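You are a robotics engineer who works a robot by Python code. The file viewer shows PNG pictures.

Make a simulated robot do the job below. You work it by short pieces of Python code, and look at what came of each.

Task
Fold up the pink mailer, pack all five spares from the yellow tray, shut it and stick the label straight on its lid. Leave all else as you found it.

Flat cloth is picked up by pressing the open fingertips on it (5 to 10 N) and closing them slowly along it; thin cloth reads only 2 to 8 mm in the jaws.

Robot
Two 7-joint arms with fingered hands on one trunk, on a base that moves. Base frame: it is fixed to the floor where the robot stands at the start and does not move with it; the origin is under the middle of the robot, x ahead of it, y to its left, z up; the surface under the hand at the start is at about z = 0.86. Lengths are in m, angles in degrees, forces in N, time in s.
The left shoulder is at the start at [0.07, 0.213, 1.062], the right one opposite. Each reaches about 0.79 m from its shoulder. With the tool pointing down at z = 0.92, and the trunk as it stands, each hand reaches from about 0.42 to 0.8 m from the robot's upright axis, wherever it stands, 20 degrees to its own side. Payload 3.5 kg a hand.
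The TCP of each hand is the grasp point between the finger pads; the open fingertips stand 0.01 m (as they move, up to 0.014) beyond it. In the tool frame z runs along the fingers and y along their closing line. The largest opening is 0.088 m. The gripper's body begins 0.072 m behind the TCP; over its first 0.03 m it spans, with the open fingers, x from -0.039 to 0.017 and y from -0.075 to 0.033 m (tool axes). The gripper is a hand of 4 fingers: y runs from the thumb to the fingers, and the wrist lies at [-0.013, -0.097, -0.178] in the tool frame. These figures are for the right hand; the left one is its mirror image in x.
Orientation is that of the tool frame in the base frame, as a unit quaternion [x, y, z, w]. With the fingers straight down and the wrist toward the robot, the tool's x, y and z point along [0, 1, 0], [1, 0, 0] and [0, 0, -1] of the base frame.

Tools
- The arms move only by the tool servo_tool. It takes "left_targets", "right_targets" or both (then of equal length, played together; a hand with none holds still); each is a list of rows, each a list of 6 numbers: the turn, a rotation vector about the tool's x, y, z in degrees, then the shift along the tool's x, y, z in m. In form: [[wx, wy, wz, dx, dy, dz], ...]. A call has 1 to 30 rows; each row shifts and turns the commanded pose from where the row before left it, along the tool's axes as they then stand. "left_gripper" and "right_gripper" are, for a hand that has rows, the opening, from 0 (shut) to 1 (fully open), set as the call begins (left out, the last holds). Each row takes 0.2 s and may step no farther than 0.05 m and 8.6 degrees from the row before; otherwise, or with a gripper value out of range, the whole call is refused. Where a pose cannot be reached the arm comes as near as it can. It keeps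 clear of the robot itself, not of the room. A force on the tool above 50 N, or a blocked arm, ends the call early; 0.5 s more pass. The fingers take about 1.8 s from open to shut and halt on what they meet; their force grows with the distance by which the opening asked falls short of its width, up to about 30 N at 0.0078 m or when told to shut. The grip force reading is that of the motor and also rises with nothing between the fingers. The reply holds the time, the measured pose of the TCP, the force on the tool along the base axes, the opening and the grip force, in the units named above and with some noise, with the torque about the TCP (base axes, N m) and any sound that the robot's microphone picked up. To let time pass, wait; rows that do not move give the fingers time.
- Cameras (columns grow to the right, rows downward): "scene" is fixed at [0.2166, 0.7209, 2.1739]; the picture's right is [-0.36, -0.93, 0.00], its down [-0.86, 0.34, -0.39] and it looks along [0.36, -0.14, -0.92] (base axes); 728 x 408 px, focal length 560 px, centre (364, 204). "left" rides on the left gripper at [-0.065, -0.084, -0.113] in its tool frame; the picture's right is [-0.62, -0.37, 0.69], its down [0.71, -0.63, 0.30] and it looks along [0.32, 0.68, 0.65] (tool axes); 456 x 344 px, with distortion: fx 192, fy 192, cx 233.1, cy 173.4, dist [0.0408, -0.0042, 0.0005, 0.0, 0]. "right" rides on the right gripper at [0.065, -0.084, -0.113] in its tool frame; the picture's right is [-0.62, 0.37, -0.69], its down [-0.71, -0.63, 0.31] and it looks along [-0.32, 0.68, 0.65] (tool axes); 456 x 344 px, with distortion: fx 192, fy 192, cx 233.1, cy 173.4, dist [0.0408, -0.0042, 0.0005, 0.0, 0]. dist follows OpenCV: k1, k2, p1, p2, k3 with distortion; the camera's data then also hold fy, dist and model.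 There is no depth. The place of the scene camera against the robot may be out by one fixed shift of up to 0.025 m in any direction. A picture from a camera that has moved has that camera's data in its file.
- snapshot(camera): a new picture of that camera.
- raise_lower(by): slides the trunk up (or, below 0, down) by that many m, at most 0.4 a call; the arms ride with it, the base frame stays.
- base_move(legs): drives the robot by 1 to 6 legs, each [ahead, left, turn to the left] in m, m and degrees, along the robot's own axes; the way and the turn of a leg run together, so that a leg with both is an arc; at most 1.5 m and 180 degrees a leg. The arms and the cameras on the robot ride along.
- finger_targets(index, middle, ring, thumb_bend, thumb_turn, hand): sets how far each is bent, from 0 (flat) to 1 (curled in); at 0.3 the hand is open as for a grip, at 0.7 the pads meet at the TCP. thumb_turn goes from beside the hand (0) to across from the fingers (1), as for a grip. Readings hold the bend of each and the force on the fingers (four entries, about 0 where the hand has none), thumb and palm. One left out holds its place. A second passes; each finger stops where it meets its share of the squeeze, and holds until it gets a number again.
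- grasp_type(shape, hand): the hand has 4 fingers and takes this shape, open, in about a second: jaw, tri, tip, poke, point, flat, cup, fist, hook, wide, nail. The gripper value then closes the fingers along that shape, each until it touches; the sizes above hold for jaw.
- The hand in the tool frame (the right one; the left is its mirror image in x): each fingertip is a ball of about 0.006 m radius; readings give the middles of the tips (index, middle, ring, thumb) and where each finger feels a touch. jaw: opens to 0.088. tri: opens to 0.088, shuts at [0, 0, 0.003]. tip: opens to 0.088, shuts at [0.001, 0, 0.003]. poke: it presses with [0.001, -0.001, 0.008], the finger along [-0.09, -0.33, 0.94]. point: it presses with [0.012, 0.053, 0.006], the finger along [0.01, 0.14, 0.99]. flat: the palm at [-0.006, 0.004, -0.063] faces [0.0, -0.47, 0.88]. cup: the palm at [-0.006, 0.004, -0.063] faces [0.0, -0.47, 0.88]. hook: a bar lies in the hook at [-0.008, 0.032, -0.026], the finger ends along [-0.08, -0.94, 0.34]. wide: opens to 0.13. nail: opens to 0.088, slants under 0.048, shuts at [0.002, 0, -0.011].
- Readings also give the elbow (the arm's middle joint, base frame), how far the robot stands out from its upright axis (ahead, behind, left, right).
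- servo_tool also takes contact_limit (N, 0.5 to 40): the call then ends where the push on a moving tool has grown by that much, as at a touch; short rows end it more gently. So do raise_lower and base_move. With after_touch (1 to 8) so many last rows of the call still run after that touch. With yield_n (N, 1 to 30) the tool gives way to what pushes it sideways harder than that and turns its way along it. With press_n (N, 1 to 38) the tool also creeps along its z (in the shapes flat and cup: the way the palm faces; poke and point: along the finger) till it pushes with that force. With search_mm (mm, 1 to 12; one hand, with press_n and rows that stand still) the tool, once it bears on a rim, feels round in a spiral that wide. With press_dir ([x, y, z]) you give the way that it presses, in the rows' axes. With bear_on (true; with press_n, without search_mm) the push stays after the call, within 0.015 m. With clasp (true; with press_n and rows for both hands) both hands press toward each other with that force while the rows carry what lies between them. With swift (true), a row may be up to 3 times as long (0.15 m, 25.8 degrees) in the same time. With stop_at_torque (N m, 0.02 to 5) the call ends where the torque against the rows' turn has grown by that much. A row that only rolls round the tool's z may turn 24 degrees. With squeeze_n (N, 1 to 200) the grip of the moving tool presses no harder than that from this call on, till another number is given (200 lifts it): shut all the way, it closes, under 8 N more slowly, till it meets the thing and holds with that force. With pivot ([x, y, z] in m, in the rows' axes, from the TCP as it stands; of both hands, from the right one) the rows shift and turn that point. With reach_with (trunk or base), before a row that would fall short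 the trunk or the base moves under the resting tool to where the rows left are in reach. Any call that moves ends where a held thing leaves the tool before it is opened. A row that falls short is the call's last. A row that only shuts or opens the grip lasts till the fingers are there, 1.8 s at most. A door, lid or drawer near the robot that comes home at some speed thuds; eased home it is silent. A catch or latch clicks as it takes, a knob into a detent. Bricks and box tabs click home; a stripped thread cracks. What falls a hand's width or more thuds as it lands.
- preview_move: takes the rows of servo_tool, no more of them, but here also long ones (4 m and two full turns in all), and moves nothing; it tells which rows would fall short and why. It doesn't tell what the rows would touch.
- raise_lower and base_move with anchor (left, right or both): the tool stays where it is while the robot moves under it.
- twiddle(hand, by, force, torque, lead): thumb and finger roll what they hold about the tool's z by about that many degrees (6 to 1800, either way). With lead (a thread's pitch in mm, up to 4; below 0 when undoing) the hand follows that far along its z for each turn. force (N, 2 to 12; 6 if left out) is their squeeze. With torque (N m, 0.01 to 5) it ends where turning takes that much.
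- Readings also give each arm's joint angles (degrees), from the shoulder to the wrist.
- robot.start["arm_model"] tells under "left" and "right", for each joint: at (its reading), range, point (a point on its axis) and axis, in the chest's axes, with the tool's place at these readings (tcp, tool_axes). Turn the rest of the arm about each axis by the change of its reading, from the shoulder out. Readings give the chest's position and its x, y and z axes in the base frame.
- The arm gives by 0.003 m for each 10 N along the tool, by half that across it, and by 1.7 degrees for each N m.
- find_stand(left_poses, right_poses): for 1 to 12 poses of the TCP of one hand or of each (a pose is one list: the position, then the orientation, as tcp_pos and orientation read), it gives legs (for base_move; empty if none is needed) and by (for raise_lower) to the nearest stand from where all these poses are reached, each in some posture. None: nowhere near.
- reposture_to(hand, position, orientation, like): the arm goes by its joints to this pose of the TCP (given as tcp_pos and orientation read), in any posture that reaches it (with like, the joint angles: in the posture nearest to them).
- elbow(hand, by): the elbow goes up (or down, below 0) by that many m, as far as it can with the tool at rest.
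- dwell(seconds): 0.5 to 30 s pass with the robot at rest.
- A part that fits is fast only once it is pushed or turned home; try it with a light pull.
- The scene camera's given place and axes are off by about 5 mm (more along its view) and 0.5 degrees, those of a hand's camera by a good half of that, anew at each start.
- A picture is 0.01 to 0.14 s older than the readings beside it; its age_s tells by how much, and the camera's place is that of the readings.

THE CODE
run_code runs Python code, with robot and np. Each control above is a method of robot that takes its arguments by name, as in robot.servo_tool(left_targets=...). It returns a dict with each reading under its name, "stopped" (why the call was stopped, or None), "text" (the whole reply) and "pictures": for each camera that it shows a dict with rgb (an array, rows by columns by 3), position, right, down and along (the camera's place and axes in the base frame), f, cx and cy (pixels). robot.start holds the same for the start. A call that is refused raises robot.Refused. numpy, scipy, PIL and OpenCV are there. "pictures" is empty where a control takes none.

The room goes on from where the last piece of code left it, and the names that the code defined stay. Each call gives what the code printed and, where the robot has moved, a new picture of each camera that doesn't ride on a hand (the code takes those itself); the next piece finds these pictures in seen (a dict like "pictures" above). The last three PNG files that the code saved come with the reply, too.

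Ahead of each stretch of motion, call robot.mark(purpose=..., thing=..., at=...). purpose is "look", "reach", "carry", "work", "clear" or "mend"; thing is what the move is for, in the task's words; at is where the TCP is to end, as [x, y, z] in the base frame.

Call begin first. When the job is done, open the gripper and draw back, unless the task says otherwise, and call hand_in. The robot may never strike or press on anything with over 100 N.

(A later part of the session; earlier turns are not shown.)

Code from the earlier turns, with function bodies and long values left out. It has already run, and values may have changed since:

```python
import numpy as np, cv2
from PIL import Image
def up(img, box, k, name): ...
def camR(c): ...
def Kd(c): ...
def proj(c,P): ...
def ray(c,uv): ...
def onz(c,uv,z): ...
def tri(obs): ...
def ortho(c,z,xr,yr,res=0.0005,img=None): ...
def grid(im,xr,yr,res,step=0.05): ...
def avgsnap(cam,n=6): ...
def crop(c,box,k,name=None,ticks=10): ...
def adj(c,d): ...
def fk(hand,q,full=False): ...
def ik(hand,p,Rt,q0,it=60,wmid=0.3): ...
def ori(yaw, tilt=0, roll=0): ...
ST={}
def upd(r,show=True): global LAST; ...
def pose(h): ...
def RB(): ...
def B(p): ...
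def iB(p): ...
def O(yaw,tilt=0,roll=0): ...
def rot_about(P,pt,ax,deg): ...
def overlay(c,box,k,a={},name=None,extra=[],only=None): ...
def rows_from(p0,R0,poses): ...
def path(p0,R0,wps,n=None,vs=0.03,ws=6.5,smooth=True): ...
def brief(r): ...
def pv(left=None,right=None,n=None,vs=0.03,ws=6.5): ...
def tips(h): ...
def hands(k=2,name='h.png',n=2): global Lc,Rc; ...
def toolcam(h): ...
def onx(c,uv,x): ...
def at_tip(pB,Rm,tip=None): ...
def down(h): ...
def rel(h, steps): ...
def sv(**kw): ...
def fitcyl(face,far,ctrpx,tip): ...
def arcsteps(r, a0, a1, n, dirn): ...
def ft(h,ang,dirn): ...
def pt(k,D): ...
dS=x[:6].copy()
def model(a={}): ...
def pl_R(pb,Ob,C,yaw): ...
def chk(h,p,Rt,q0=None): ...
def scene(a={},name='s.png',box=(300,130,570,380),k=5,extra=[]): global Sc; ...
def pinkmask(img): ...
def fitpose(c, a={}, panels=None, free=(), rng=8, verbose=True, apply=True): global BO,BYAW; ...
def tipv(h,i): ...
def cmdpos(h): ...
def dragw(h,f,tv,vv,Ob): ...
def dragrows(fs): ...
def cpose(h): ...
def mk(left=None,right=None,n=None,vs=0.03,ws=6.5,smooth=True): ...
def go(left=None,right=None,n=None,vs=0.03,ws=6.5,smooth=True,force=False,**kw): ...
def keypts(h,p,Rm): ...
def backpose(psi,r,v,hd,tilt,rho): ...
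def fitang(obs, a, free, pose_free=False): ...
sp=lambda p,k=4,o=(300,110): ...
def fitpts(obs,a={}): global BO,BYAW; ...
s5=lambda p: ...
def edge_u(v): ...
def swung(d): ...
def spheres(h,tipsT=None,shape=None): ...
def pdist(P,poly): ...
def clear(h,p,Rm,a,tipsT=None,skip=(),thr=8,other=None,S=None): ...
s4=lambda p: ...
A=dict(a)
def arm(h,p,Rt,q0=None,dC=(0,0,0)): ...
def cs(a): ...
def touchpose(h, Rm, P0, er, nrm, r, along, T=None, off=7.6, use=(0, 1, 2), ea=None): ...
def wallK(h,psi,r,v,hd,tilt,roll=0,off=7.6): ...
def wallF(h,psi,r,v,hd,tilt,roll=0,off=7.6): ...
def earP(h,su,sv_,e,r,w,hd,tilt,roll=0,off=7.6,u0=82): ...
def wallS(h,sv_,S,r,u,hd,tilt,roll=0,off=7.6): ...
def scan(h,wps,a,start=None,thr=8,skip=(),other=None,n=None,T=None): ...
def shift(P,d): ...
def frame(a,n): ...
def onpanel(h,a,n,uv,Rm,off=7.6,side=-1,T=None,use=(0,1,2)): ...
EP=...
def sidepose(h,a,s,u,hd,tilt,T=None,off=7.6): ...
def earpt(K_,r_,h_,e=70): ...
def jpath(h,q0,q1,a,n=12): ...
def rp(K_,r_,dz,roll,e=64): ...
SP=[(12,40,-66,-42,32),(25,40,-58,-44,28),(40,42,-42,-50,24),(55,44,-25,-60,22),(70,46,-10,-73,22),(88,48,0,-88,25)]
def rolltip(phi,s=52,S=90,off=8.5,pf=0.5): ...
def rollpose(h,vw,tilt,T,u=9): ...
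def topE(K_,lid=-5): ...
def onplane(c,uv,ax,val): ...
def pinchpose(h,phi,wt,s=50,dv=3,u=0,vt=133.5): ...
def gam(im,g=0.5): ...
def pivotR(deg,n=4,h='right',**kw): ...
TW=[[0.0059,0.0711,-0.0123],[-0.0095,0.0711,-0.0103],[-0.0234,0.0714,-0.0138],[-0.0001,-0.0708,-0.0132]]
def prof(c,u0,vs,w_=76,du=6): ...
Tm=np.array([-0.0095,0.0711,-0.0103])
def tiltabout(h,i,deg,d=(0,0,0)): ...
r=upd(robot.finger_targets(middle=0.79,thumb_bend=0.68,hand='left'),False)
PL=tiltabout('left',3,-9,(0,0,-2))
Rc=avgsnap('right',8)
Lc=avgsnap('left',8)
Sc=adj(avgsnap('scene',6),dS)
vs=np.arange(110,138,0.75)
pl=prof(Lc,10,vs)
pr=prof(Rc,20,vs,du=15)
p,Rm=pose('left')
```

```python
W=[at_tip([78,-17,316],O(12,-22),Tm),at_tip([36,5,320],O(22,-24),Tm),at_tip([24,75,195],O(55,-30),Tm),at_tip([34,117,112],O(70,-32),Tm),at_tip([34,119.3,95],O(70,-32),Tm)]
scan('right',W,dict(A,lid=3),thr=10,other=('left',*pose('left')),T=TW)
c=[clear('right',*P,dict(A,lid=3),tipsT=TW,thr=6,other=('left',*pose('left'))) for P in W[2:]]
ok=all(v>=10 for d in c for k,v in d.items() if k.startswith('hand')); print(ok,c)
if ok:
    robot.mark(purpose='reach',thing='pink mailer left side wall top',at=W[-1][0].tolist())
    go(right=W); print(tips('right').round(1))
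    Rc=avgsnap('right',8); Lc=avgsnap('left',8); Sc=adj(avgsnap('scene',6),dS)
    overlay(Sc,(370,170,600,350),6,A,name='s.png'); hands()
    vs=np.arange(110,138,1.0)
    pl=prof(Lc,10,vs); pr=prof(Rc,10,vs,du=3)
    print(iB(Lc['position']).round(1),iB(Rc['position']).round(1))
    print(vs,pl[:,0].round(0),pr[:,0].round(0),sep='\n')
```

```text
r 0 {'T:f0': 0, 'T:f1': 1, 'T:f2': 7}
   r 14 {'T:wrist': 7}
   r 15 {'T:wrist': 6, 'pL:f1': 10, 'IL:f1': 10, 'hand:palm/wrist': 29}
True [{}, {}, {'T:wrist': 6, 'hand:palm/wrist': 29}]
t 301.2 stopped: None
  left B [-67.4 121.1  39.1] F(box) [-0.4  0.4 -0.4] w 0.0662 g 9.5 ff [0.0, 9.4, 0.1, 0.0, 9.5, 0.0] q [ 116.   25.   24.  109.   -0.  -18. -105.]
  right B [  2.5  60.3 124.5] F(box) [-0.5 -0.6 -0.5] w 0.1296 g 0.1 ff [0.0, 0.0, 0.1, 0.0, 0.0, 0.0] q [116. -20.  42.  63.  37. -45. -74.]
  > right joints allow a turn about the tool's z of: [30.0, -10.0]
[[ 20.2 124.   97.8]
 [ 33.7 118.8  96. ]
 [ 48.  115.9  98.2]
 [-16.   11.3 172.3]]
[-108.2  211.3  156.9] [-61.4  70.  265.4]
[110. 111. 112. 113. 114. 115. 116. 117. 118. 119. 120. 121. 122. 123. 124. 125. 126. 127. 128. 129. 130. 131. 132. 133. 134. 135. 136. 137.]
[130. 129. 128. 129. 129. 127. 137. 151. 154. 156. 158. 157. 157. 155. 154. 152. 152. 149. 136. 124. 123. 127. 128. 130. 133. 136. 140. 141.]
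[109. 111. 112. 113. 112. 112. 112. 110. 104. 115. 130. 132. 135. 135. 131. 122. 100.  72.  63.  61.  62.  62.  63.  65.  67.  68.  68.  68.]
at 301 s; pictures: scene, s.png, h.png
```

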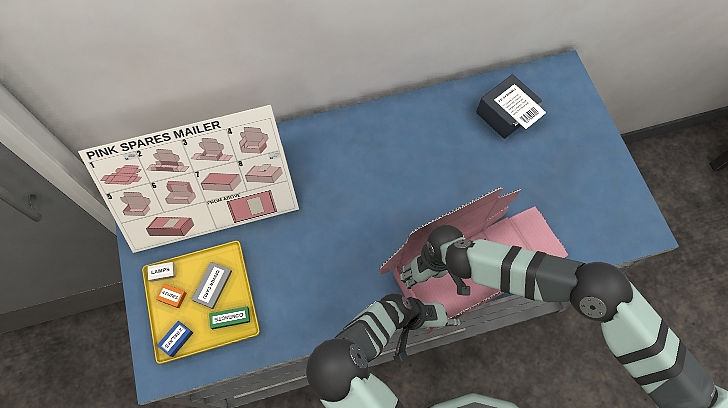

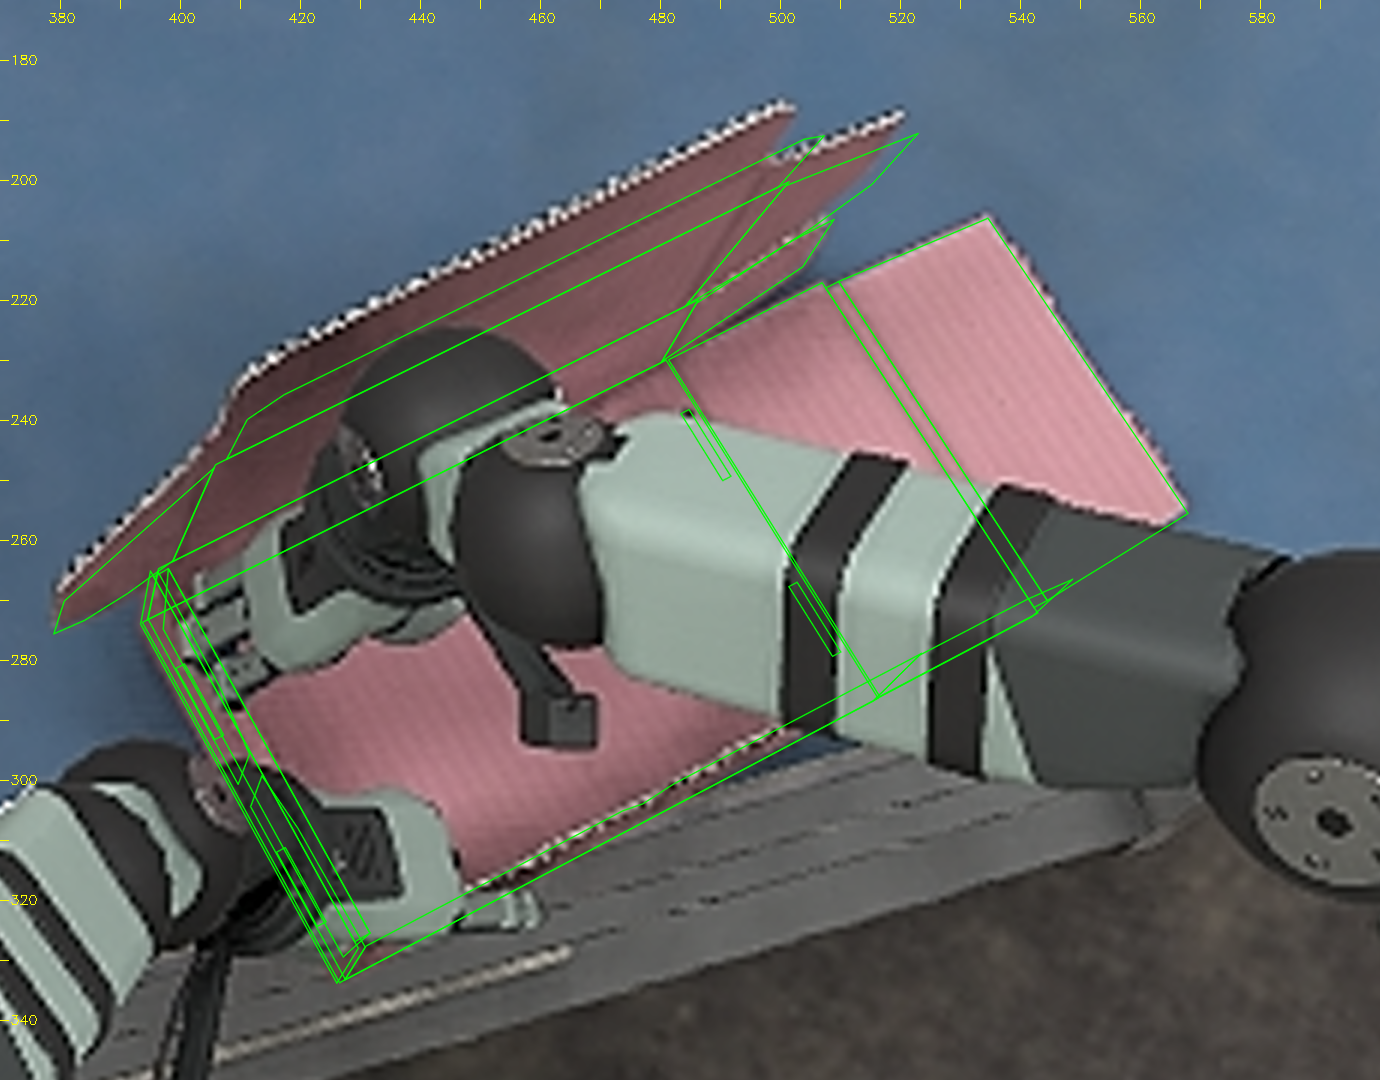

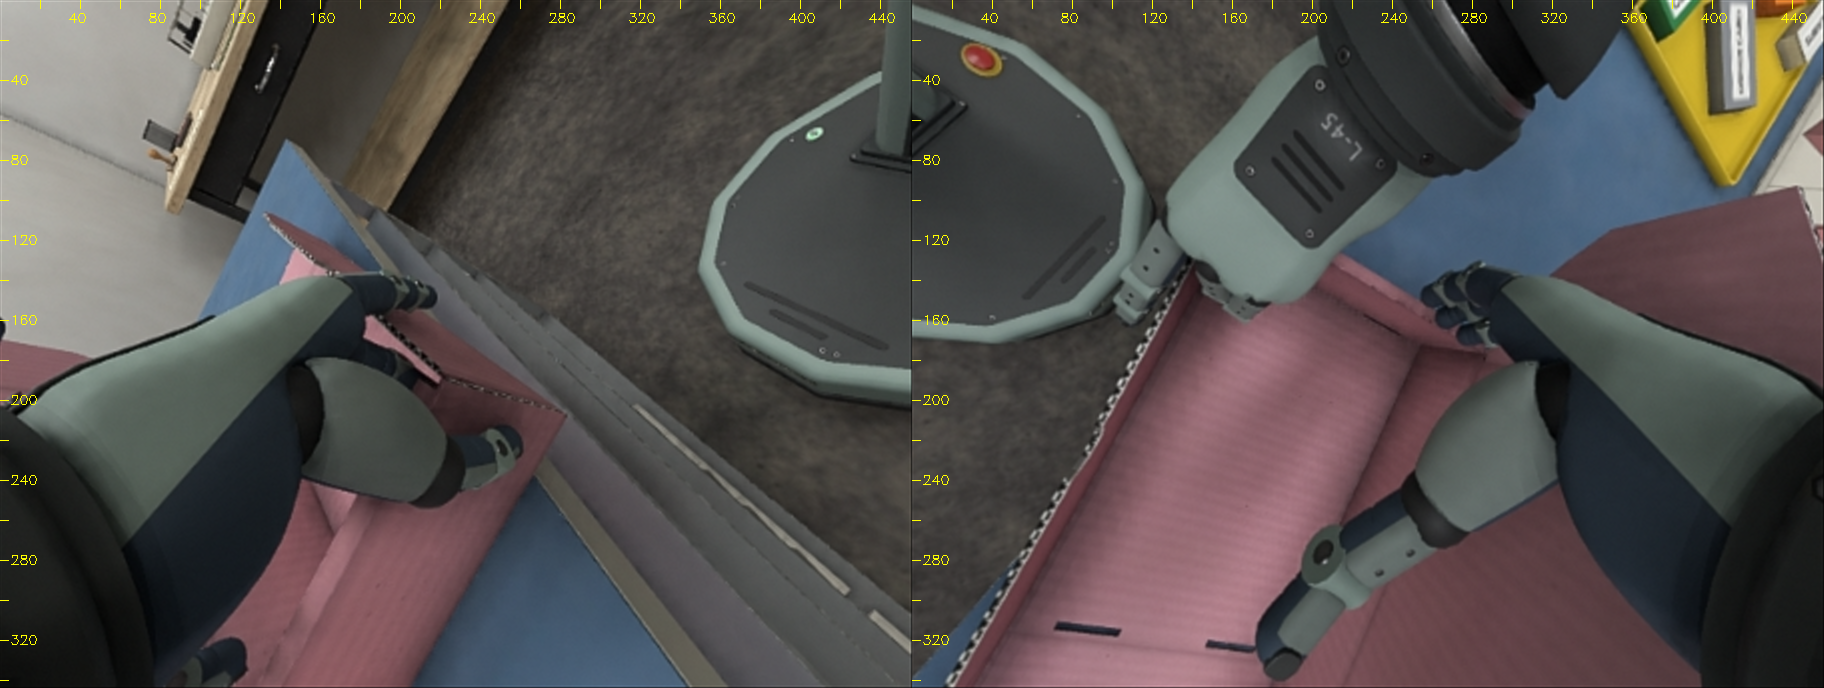

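```python
P=shift(cpose('right'),[0,0,-8])
robot.mark(purpose='work',thing='pink mailer left side wall top',at=shift(P,[0,0,-6])[0].tolist())
dn=(pose('right')[1].T@np.array([0,0,-1.])).tolist()
go(right=[P],n=2)
sv(right_targets=[[0]*6]*4,press_n=35,press_dir=dn,bear_on=True)
print(tips('right').round(1),ST['right_touch'],tips('left').round(1))
Rc=avgsnap('right',8); Lc=avgsnap('left',8)
pl=prof(Lc,-5,vs); pr=prof(Rc,5,vs,du=3)
print(vs,pl[:,0].round(0),pr[:,0].round(0),sep='\n')
Image.fromarray(np.hstack([gam(crop(Rc,(190,110,300,220),7),0.7),gam(crop(Lc,(90,234,200,344),7),0.6)])).save('o.png')
```

```text
t 302.0 stopped: None
  left B [-67.3 121.2  39. ] F(box) [-0.4 -0.6 -0.4] w 0.0662 g 9.7 ff [0.1, 9.5, 0.1, 0.1, 9.6, 0.0] q [ 116.   25.   24.  109.   -0.  -18. -105.]
  right B [  3.1  61.3 116.1] F(box) [ 0.6 -0.6 -1. ] w 0.1296 g 0.1 ff [0.0, 0.0, 0.1, 0.0, 0.1, 0.0] q [115. -20.  41.  63.  37. -44. -74.]
  > right joints allow a turn about the tool's z of: [30.0, -10.0]
t 303.3 stopped: None
  left B [-67.8 121.   38.1] F(box) [ 1.6  1.5 -1.6] w 0.0661 g 9.1 ff [0.3, 8.2, 0.0, 0.1, 9.7, 0.1] q [ 116.   25.   24.  108.   -0.  -18. -105.]
  right B [  6.3  64.6 104.4] F(box) [-4.1 -1.1 23.4] w 0.1297 g 0.0 ff [0.0, 23.1, 0.1, 0.0, 0.0, 0.0] q [113. -19.  41.  63.  35. -40. -74.]
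  > right joints allow a turn about the tool's z of: [20.0, -10.0]
  > heard: click, click
[[ 24.1 129.4  80.6]
 [ 35.4 120.6  81.5]
 [ 52.  121.4  81.7]
 [-13.4  13.6 149.7]] [None, [-0.01, 0.0689, -0.0051], None, None] [[-93.5  55.   43.7]
 [-59.2 114.1  39.5]
 [-49.7 101.2  36.2]
 [-62.8 130.1  36.5]]
[110. 111. 112. 113. 114. 115. 116. 117. 118. 119. 120. 121. 122. 123. 124. 125. 126. 127. 128. 129. 130. 131. 132. 133. 134. 135. 136. 137.]
[101. 101. 101. 101. 101. 103. 104. 106. 106. 123. 151. 158. 162. 163. 163. 162. 159. 158. 155. 147. 133. 123. 124. 126. 127. 129. 131. 135.]
[102. 104. 107. 109. 110. 109. 108. 106. 102.  99. 114. 130. 134. 137. 137. 134. 130. 121.  95.  69.  63.  62.  64.  65.  66.  66.  66.  67.]
at 303 s; pictures: scene, o.png
```

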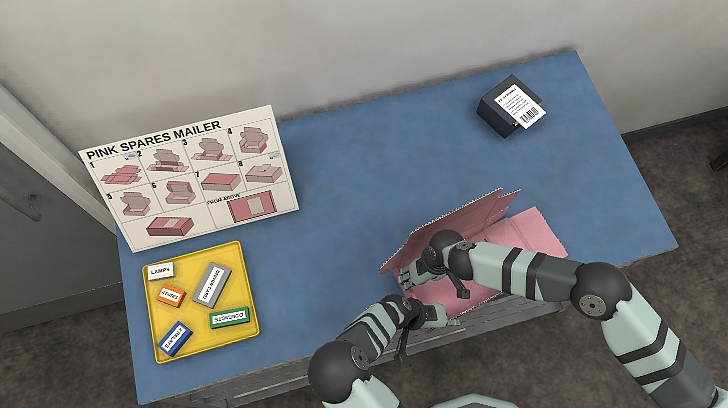

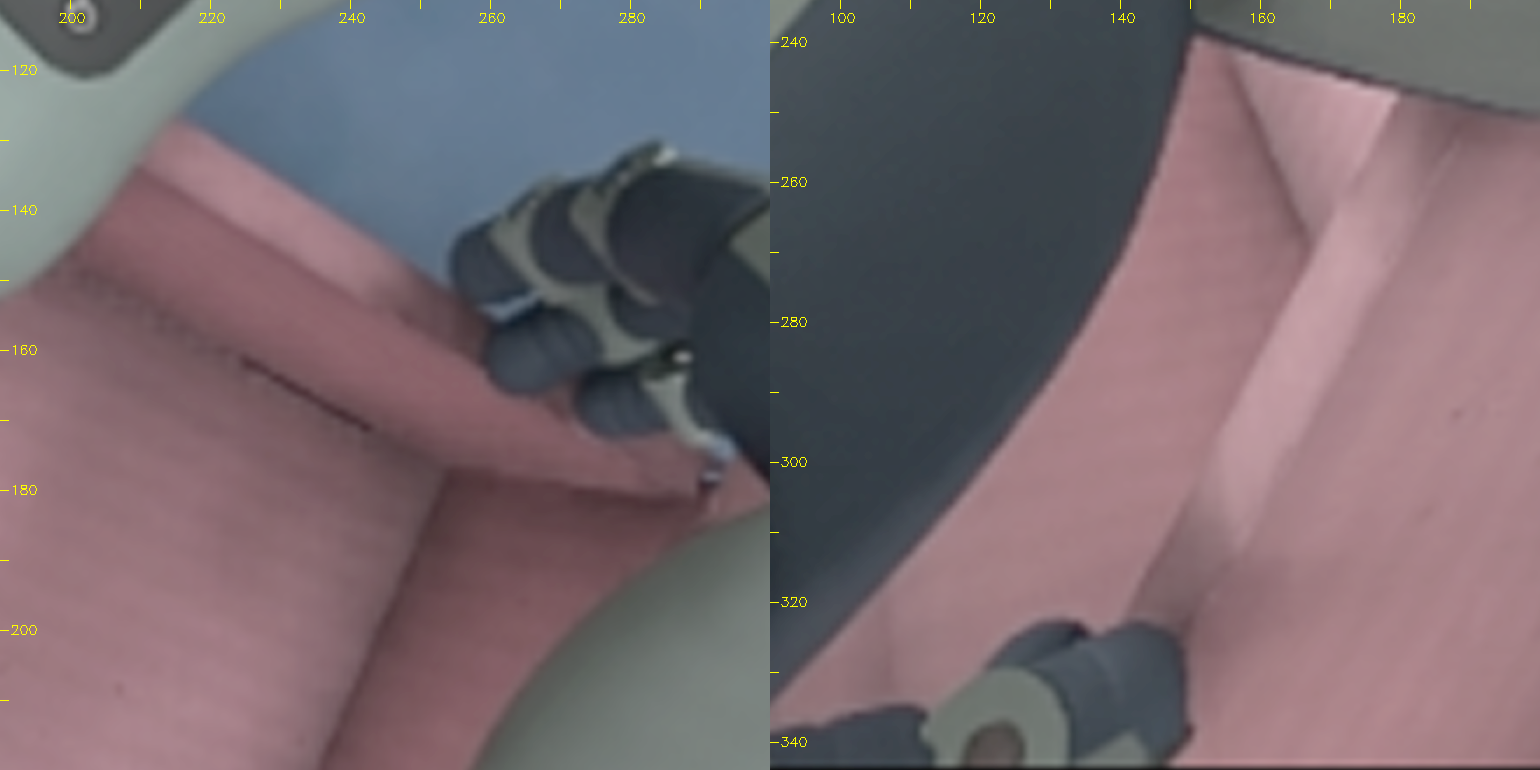

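```python
A.update(K=90,lid=1,pL=85,IL=95)
TG=np.array([[-0.0058,0.023,0.003],[0.0088,0.023,0.003],[0.023,0.023,0.0],[0,-0.024,0.002]])
W1=[(B([-66,121,84]),O(-104,0))]
W2=[(B([-45,122.7,88]),O(-93,2)),(B([-38,122.7,70]),O(-90,2)),(B([-38,122.7,44]),O(-90,2))]
for P in W1+W2: print(clear('left',*P,A,tipsT=TG,thr=5,other=('right',*pose('right'))))
robot.mark(purpose='reach',thing='pink mailer left side wall',at=W2[-1][0].tolist())
r=upd(robot.finger_targets(middle=0.62,thumb_bend=0.55,hand='left'),False); brief(r)
print(tips('left').round(1),tips('right').round(1))
hands()
```

```text
{'F:f0': 1}
{'hand:palm/palm': 11}
{'hand:palm/palm': 8}
{'hand:palm/f0': 15}
t 304.9 stopped: None
  left B [-65.2 124.5  38.6] F(box) [6.1 3.9 0.4] w 0.0769 g 14.1 ff [8.7, 10.6, 0.0, 0.0, 9.7, 0.1] q [ 116.   25.   24.  108.   -0.  -18. -105.]
  right B [ 4.8 72.6 93.3] F(box) [-6.9  5.7 28.5] w 0.1298 g 0.0 ff [0.1, 27.6, 0.1, 0.1, 0.1, 0.0] q [111. -18.  42.  64.  32. -39. -74.]
[[-91.4  57.8  43.6]
 [-59.5 109.7  34. ]
 [-47.  103.6  38.5]
 [-59.  143.6  36.7]] [[ 21.3 138.6  72.2]
 [ 33.8 149.9  73.2]
 [ 49.3 131.2  73. ]
 [-12.6  18.3 137.6]]
at 305 s; pictures: scene, h.png
```

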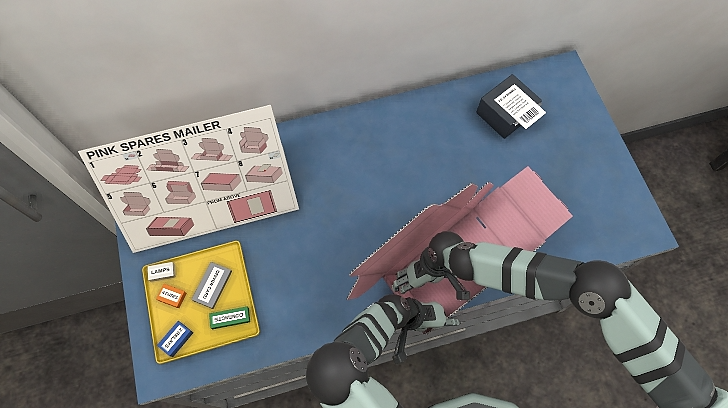

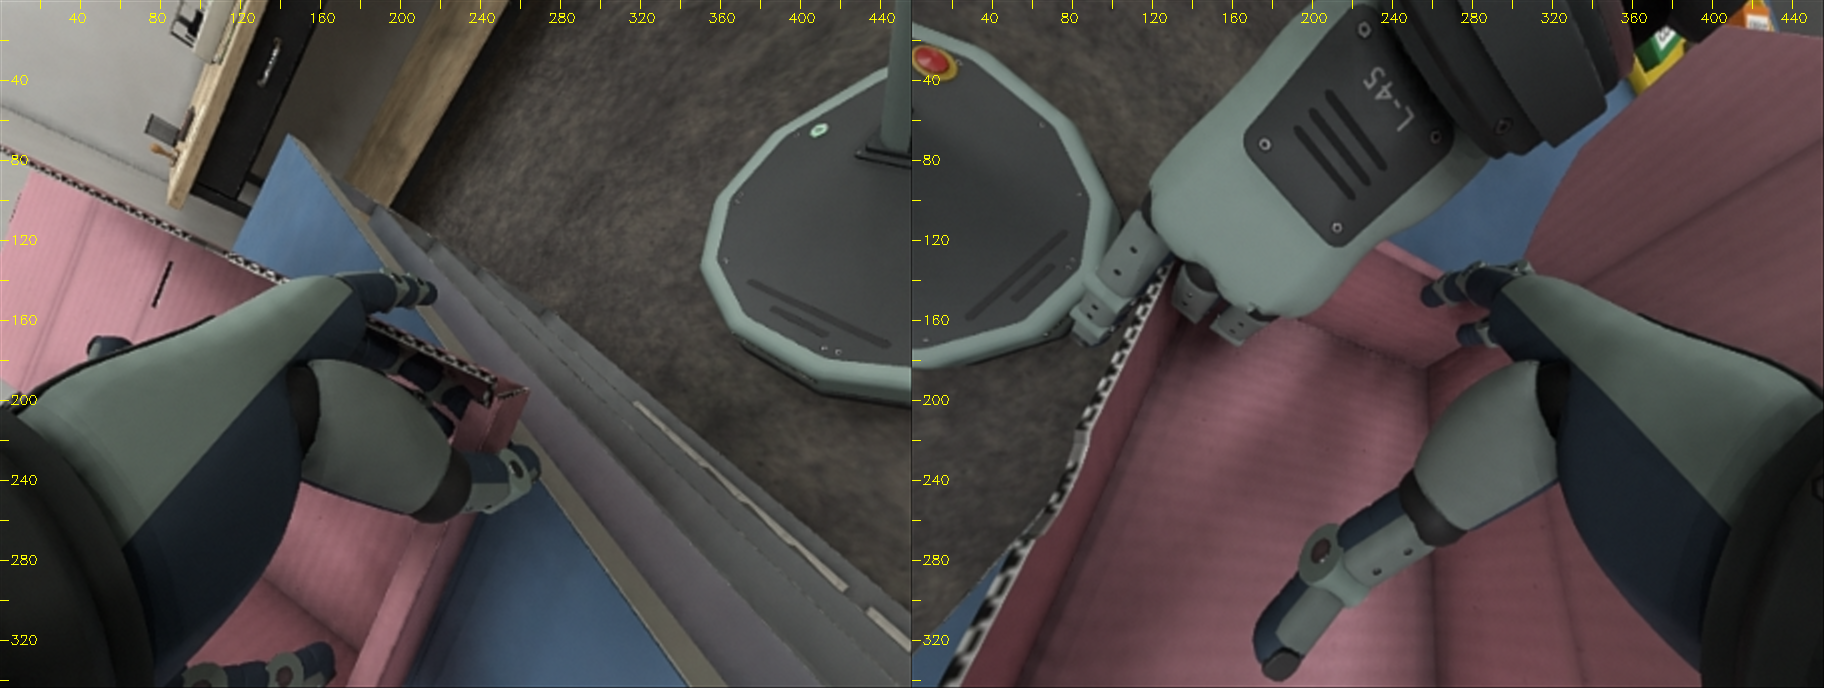

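```python
print(LAST['text'])
Sc=adj(avgsnap('scene',6),dS); Rc=avgsnap('right',6); Lc=avgsnap('left',6)
Image.fromarray(crop(Sc,(335,155,600,350),5)).save('s.png')
for h in ('left','right'):
    p,Rm=pose(h); print(h,[iB(p+Rm@np.array(t)).round(1) if t else None for t in ST[h+'_touch']],iB(cmdpos(h)).round(1))
```

```text
time: 304.9
left_tcp_pos: [0.3682, 0.495, 0.9016]
left_orientation: [0.995, -0.092, 0.006, -0.032]
left_ft_force: [5.7, 4.4, 0.4]
left_mean force: [1.77, 3.39, -0.49]
left_wrist_torque: [-0.21, -0.05, 0.27]
left_width: 0.0769
left_grip_force: 14.1
left_shape: fingers
left_bend: [0.12, 0.63, 0.62, 0.5, 1.0]
left_finger forces: [8.7, 10.6, 0.0, 0.0, 9.7, 0.1]
left_fingertips: [[-0.0069, 0.0709, -0.0097], [0.0095, 0.013, 0.0038], [0.0232, 0.0151, -0.0007], [0.0007, -0.0199, 0.0032]]
left_touch: [[-0.0037, 0.033, -0.0544], [0.0037, 0.04, -0.0267], -, [0.0019, -0.0247, -0.0222]]
left_joint angles: [115.7, 25.1, 23.5, 108.1, -0.2, -18.5, -104.7]
left_elbow: [0.3035, 0.7137, 1.3272]
right_tcp_pos: [0.4427, 0.4498, 0.9563]
right_orientation: [0.113, 0.965, -0.233, -0.027]
right_ft_force: [-7.4, 5.0, 28.5]
right_mean force: [-6.55, -0.74, 25.25]
right_still pressing with: 35
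right_wrist_torque: [2.49, -0.43, 0.68]
right_width: 0.1298
right_grip_force: 0.0
right_shape: wide
right_bend: [0.13, 0.06, 0.12, 0.0, 1.0]
right_finger forces: [0.1, 27.6, 0.1, 0.1, 0.1, 0.0]
right_fingertips: [[0.0055, 0.07, -0.0122], [-0.0027, 0.0826, -0.0198], [-0.0234, 0.0714, -0.0138], [-0.0009, -0.0709, -0.0134]]
right_touch: [-, [-0.0023, 0.0876, -0.015], -, -]
right_joint angles: [111.1, -17.9, 41.7, 63.5, 32.3, -38.7, -74.5]
right_elbow: [0.2671, 0.2829, 1.3085]
trunk travel left (down, up): [-0.797, 0.043]
robot x, y, heading: [-0.0549, 0.4207, -5.3]
stands out: [0.55, 0.265, 0.402, 0.277]
chest position: [-0.0554, 0.4221, 1.2338]
chest axes: [[0.9956, -0.0941, 0.0004], [0.0941, 0.9956, -0.002], [-0.0002, 0.0021, 1.0]]
left [array([-79. ,  90.6,  90.7]), array([-73.2,  83.5,  62.7]), None, array([-57.1, 146.4,  62.4])] [-68.  119.9  38.9]
right [None, array([ 34.1, 152.2,  66.7]), None, None] [ 3.5 59.4 77. ]
at 305 s; pictures: scene, s.png
```

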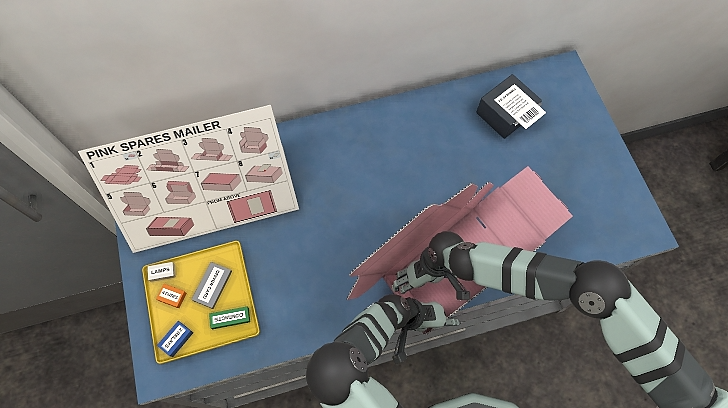

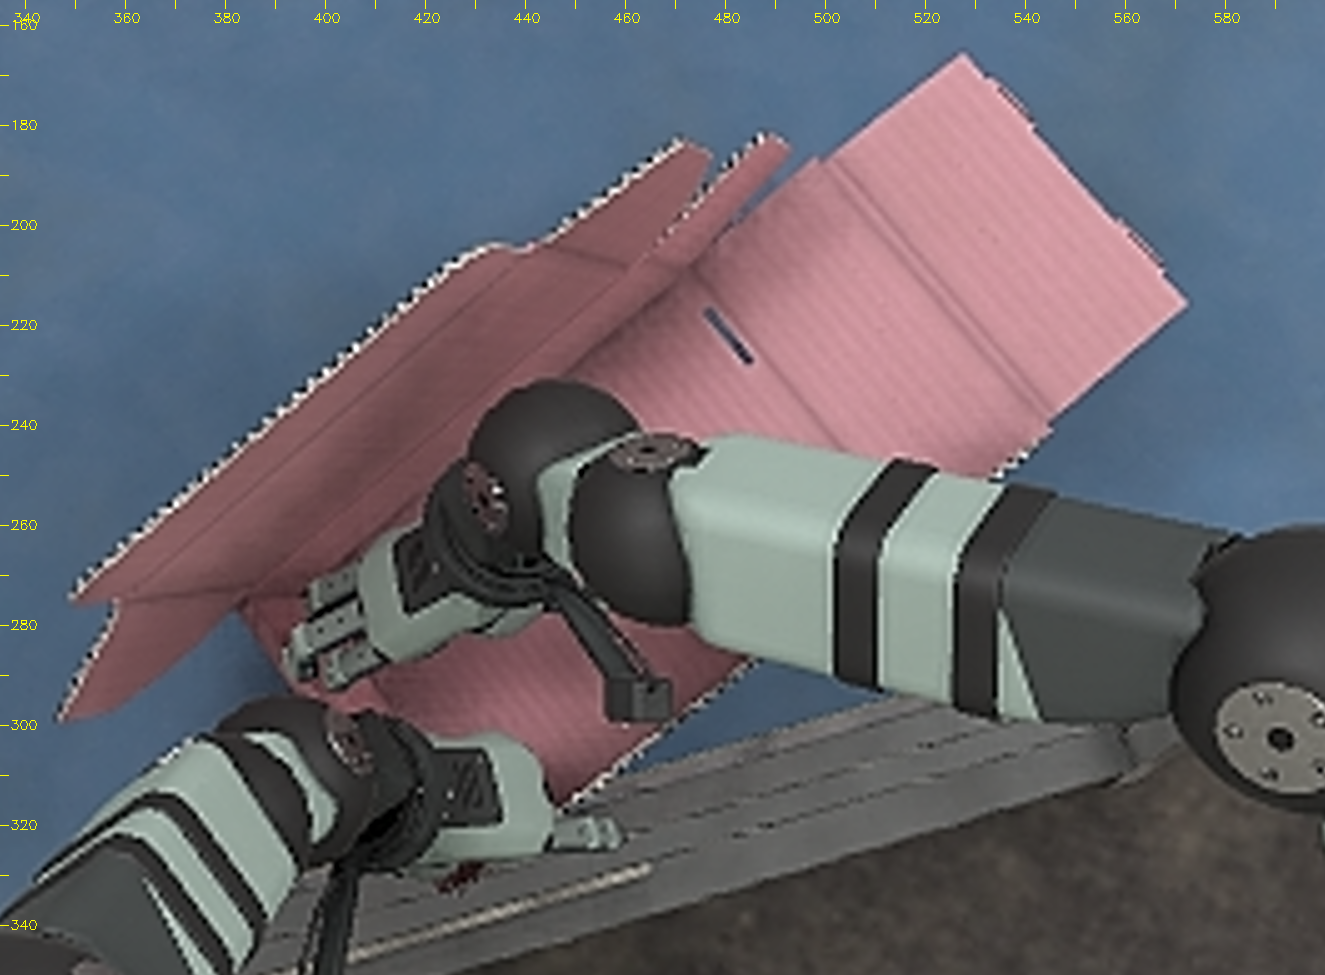

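```python
C=(cmdpos('right'),O(70,-32))
WR=[shift(C,[0,-0.4*i,2.6*i]) for i in range(1,8)]
robot.mark(purpose='mend',thing='pink mailer',at=WR[-1][0].tolist())
sv(right_targets=rows_from(*C,WR))
print(tips('right').round(1),tips('left').round(1))
for h in ('left','right'):
    p,Rm=pose(h); print(h,[iB(p+Rm@np.array(t)).round(1) if t else None for t in ST[h+'_touch']],iB(cmdpos(h)).round(1))
hands()
```

```text
t 306.2 stopped: stopped in row 5 (left hand): the held thing left the tool; the commanded pose is now the measured one
  left B [-66.3 121.6  39.7] F(box) [0.9 1.4 0.6] w 0.0657 g 1.0 ff [0.0, 0.7, 0.0, 0.0, 0.9, 0.1] q [ 116.   25.   24.  109.    0.  -18. -104.]
  right B [ 3.7 59.8 87.4] F(box) [-0.2 -0.1  0.4] w 0.1295 g 0.2 ff [0.2, 0.1, 0.1, 0.0, 0.0, 0.2] q [111. -21.  39.  62.  35. -41. -74.]
  > right joints allow a turn about the tool's z of: [20.0, -10.0]
  > stopped in row 5 (left hand): the held thing left the tool; the commanded pose is now the measured one
[[ 21.2 123.5  60.7]
 [ 34.6 118.6  59.1]
 [ 49.  115.7  61.3]
 [-13.7   9.7 136.3]] [[-90.8  56.6  42.9]
 [-62.5 106.4  36. ]
 [-48.3 100.5  39.3]
 [-64.  131.4  39.3]]
left [None, array([-76.5,  79.8,  61.8]), None, array([-62.2, 127.5,  39.1])] [-66.9 120.9  40. ]
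right [None, array([ 34.2, 136.3,  53.7]), None, None] [ 2.9 60.2 87.3]
at 306 s; pictures: scene, h.png
```

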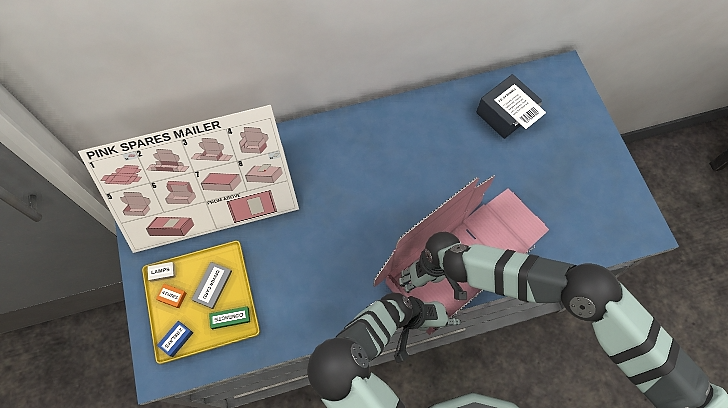

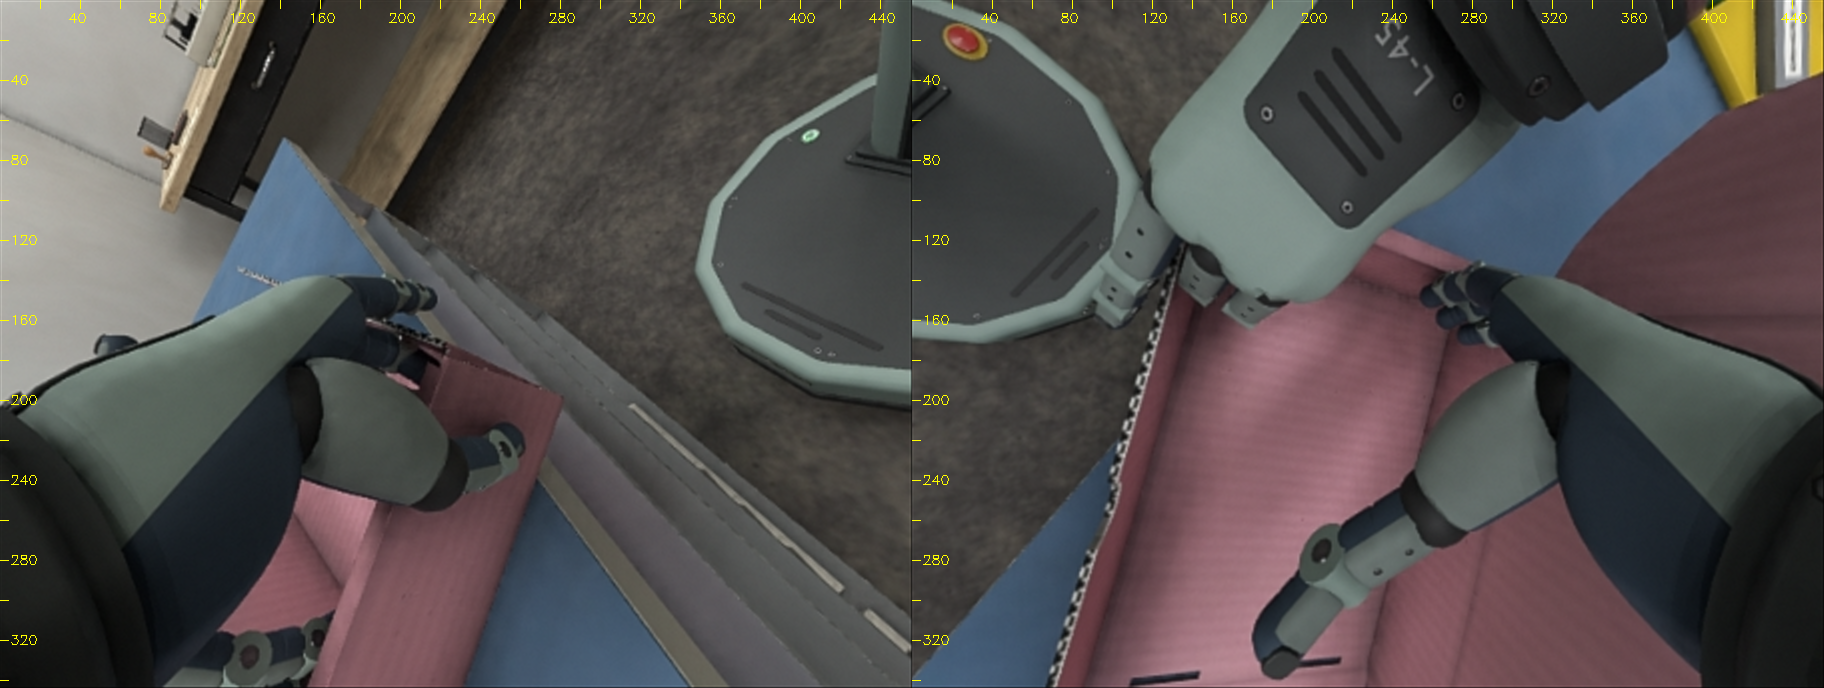

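```python
Sc=adj(avgsnap('scene',6),dS); Rc=avgsnap('right',8); Lc=avgsnap('left',8)
Image.fromarray(crop(Sc,(350,160,580,350),6)).save('s.png')
Image.fromarray(np.hstack([gam(crop(Rc,(190,100,300,210),7),0.6),gam(crop(Lc,(190,140,300,250),7),0.6)])).save('o.png')
```

```text
at 306 s; pictures: s.png, o.png
```

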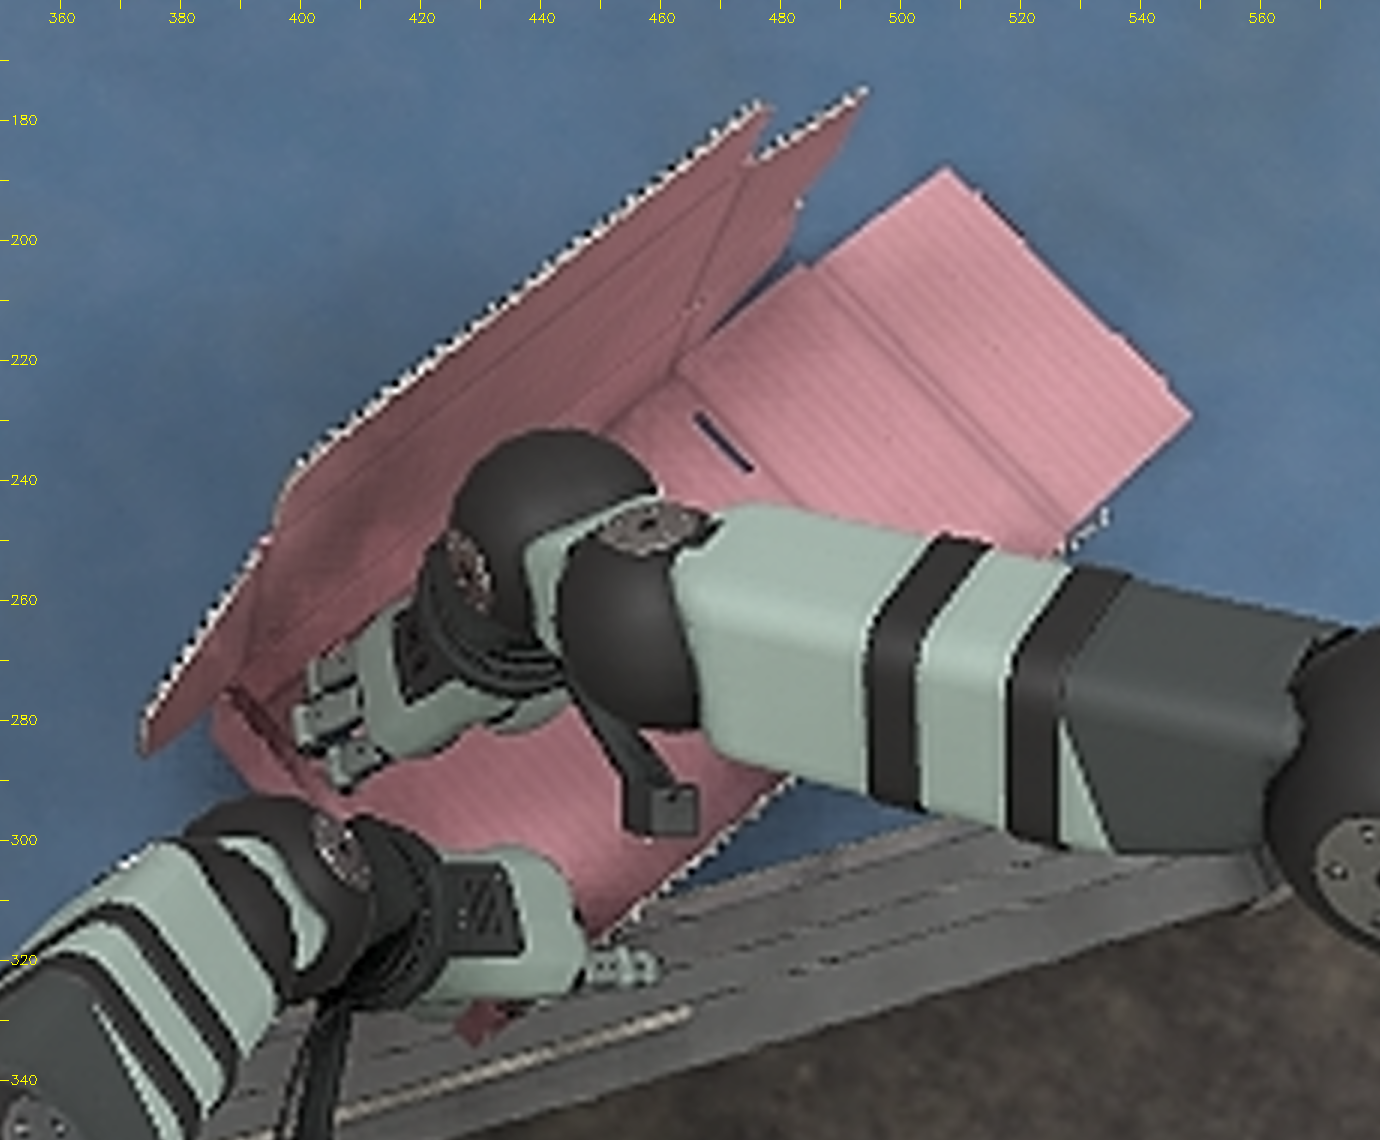

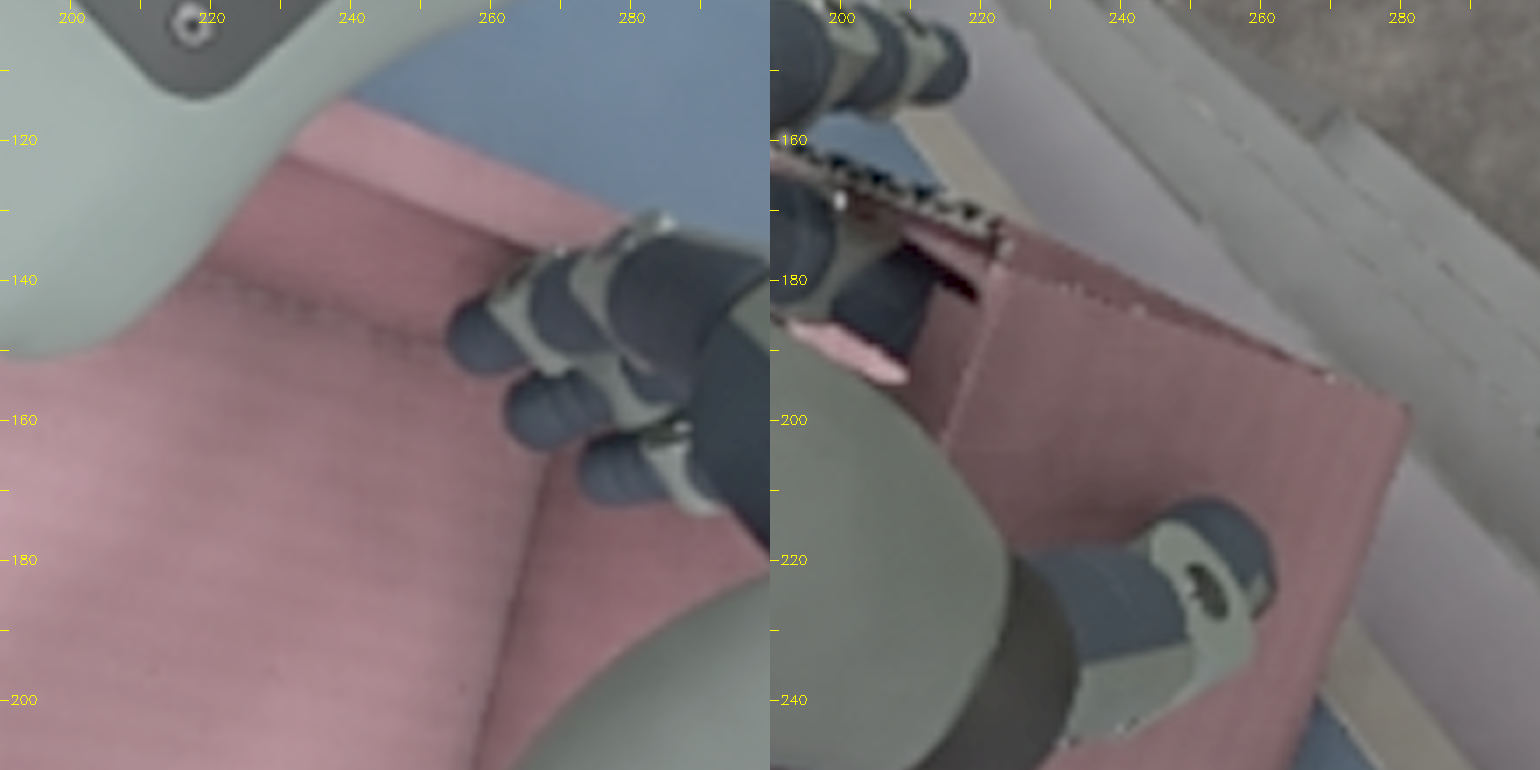

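```python
fitpts([(Sc,(58.4,-120,0),(466.3,228.8)),(Sc,(25.5,-120,0),(475.2,238.5)),(Sc,(74,-281.8,0),(508,187.5)),(Sc,(-74,-281.8,0),(549,229)),(Sc,(-81.2,127,0),(429,334.5)),(Sc,(81.2,127,0),(385,281))])
a=fitpose(Sc,dict(A,K=88,lid=0),panels=['SR','pR','IR','eKR','dR','T','dL'],free=('K','lid','dL'),apply=False,rng=4)
A.update(K=float(a['K']),lid=float(a['lid']),dL=float(a['dL']),F=87.5)
overlay(Sc,(350,160,580,350),6,A,name='s.png')
print(tips('left').round(1),tips('right').round(1))
vs=np.arange(110,138,1.0)
pl=prof(Lc,-5,vs); pr=prof(Rc,5,vs,du=3)
print(iB(Lc['position']).round(1),iB(Rc['position']).round(1))
print(vs,pl[:,0].round(0),pr[:,0].round(0),sep='\n')
print(EP if len(str(EP))<900 else str(EP)[:900]); print(SP)
```

```text
BO [0.4636 0.3908 0.863 ] 16.995114230763793 res [-0.1 -0.2 -0.1 -0.3 -0.1  0.2  0.   0.4  0.1 -0.4  0.1  0.4]
fit [-1.2 -1.2  0.4 90.  -5.4 19.4] n 91 med 0.26
[[-99.6  66.2  42.9]
 [-61.8 109.2  36. ]
 [-49.1 100.6  39.3]
 [-58.2 134.   39.3]] [[ 23.7 109.1  60.7]
 [ 35.8 101.5  59.1]
 [ 49.3  95.8  61.3]
 [-33.5   4.7 136.3]]
[-85.7 221.5 159. ] [-67.4  74.9 229. ]
[110. 111. 112. 113. 114. 115. 116. 117. 118. 119. 120. 121. 122. 123. 124. 125. 126. 127. 128. 129. 130. 131. 132. 133. 134. 135. 136. 137.]
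[124. 123. 122. 123. 124. 122. 120. 121. 123. 123. 121. 122. 124. 131. 145. 149. 150. 149. 147. 146. 145. 136. 117. 110. 112. 113. 115. 117.]
[ 93.  93.  93.  93.  93.  92.  92.  91.  90.  87.  83.  84. 114. 129. 132. 133. 132. 132. 130. 125. 109.  78.  66.  64.  64.  64.  64.  65.]
[(0, 80, 24, 52, -80), (25, 82, 24, 52, -82), (50, 80, 22, 52, -86), (75, 77, 20, 48, -90), (95, 74, 18, 46, -94), (118, 70, 16, 50, -98), (142, 68, 16, 52, -100)]
[(12, 40, -66, -42, 32), (25, 40, -58, -44, 28), (40, 42, -42, -50, 24), (55, 44, -25, -60, 22), (70, 46, -10, -73, 22), (88, 48, 0, -88, 25)]
at 306 s; pictures: s.png
```

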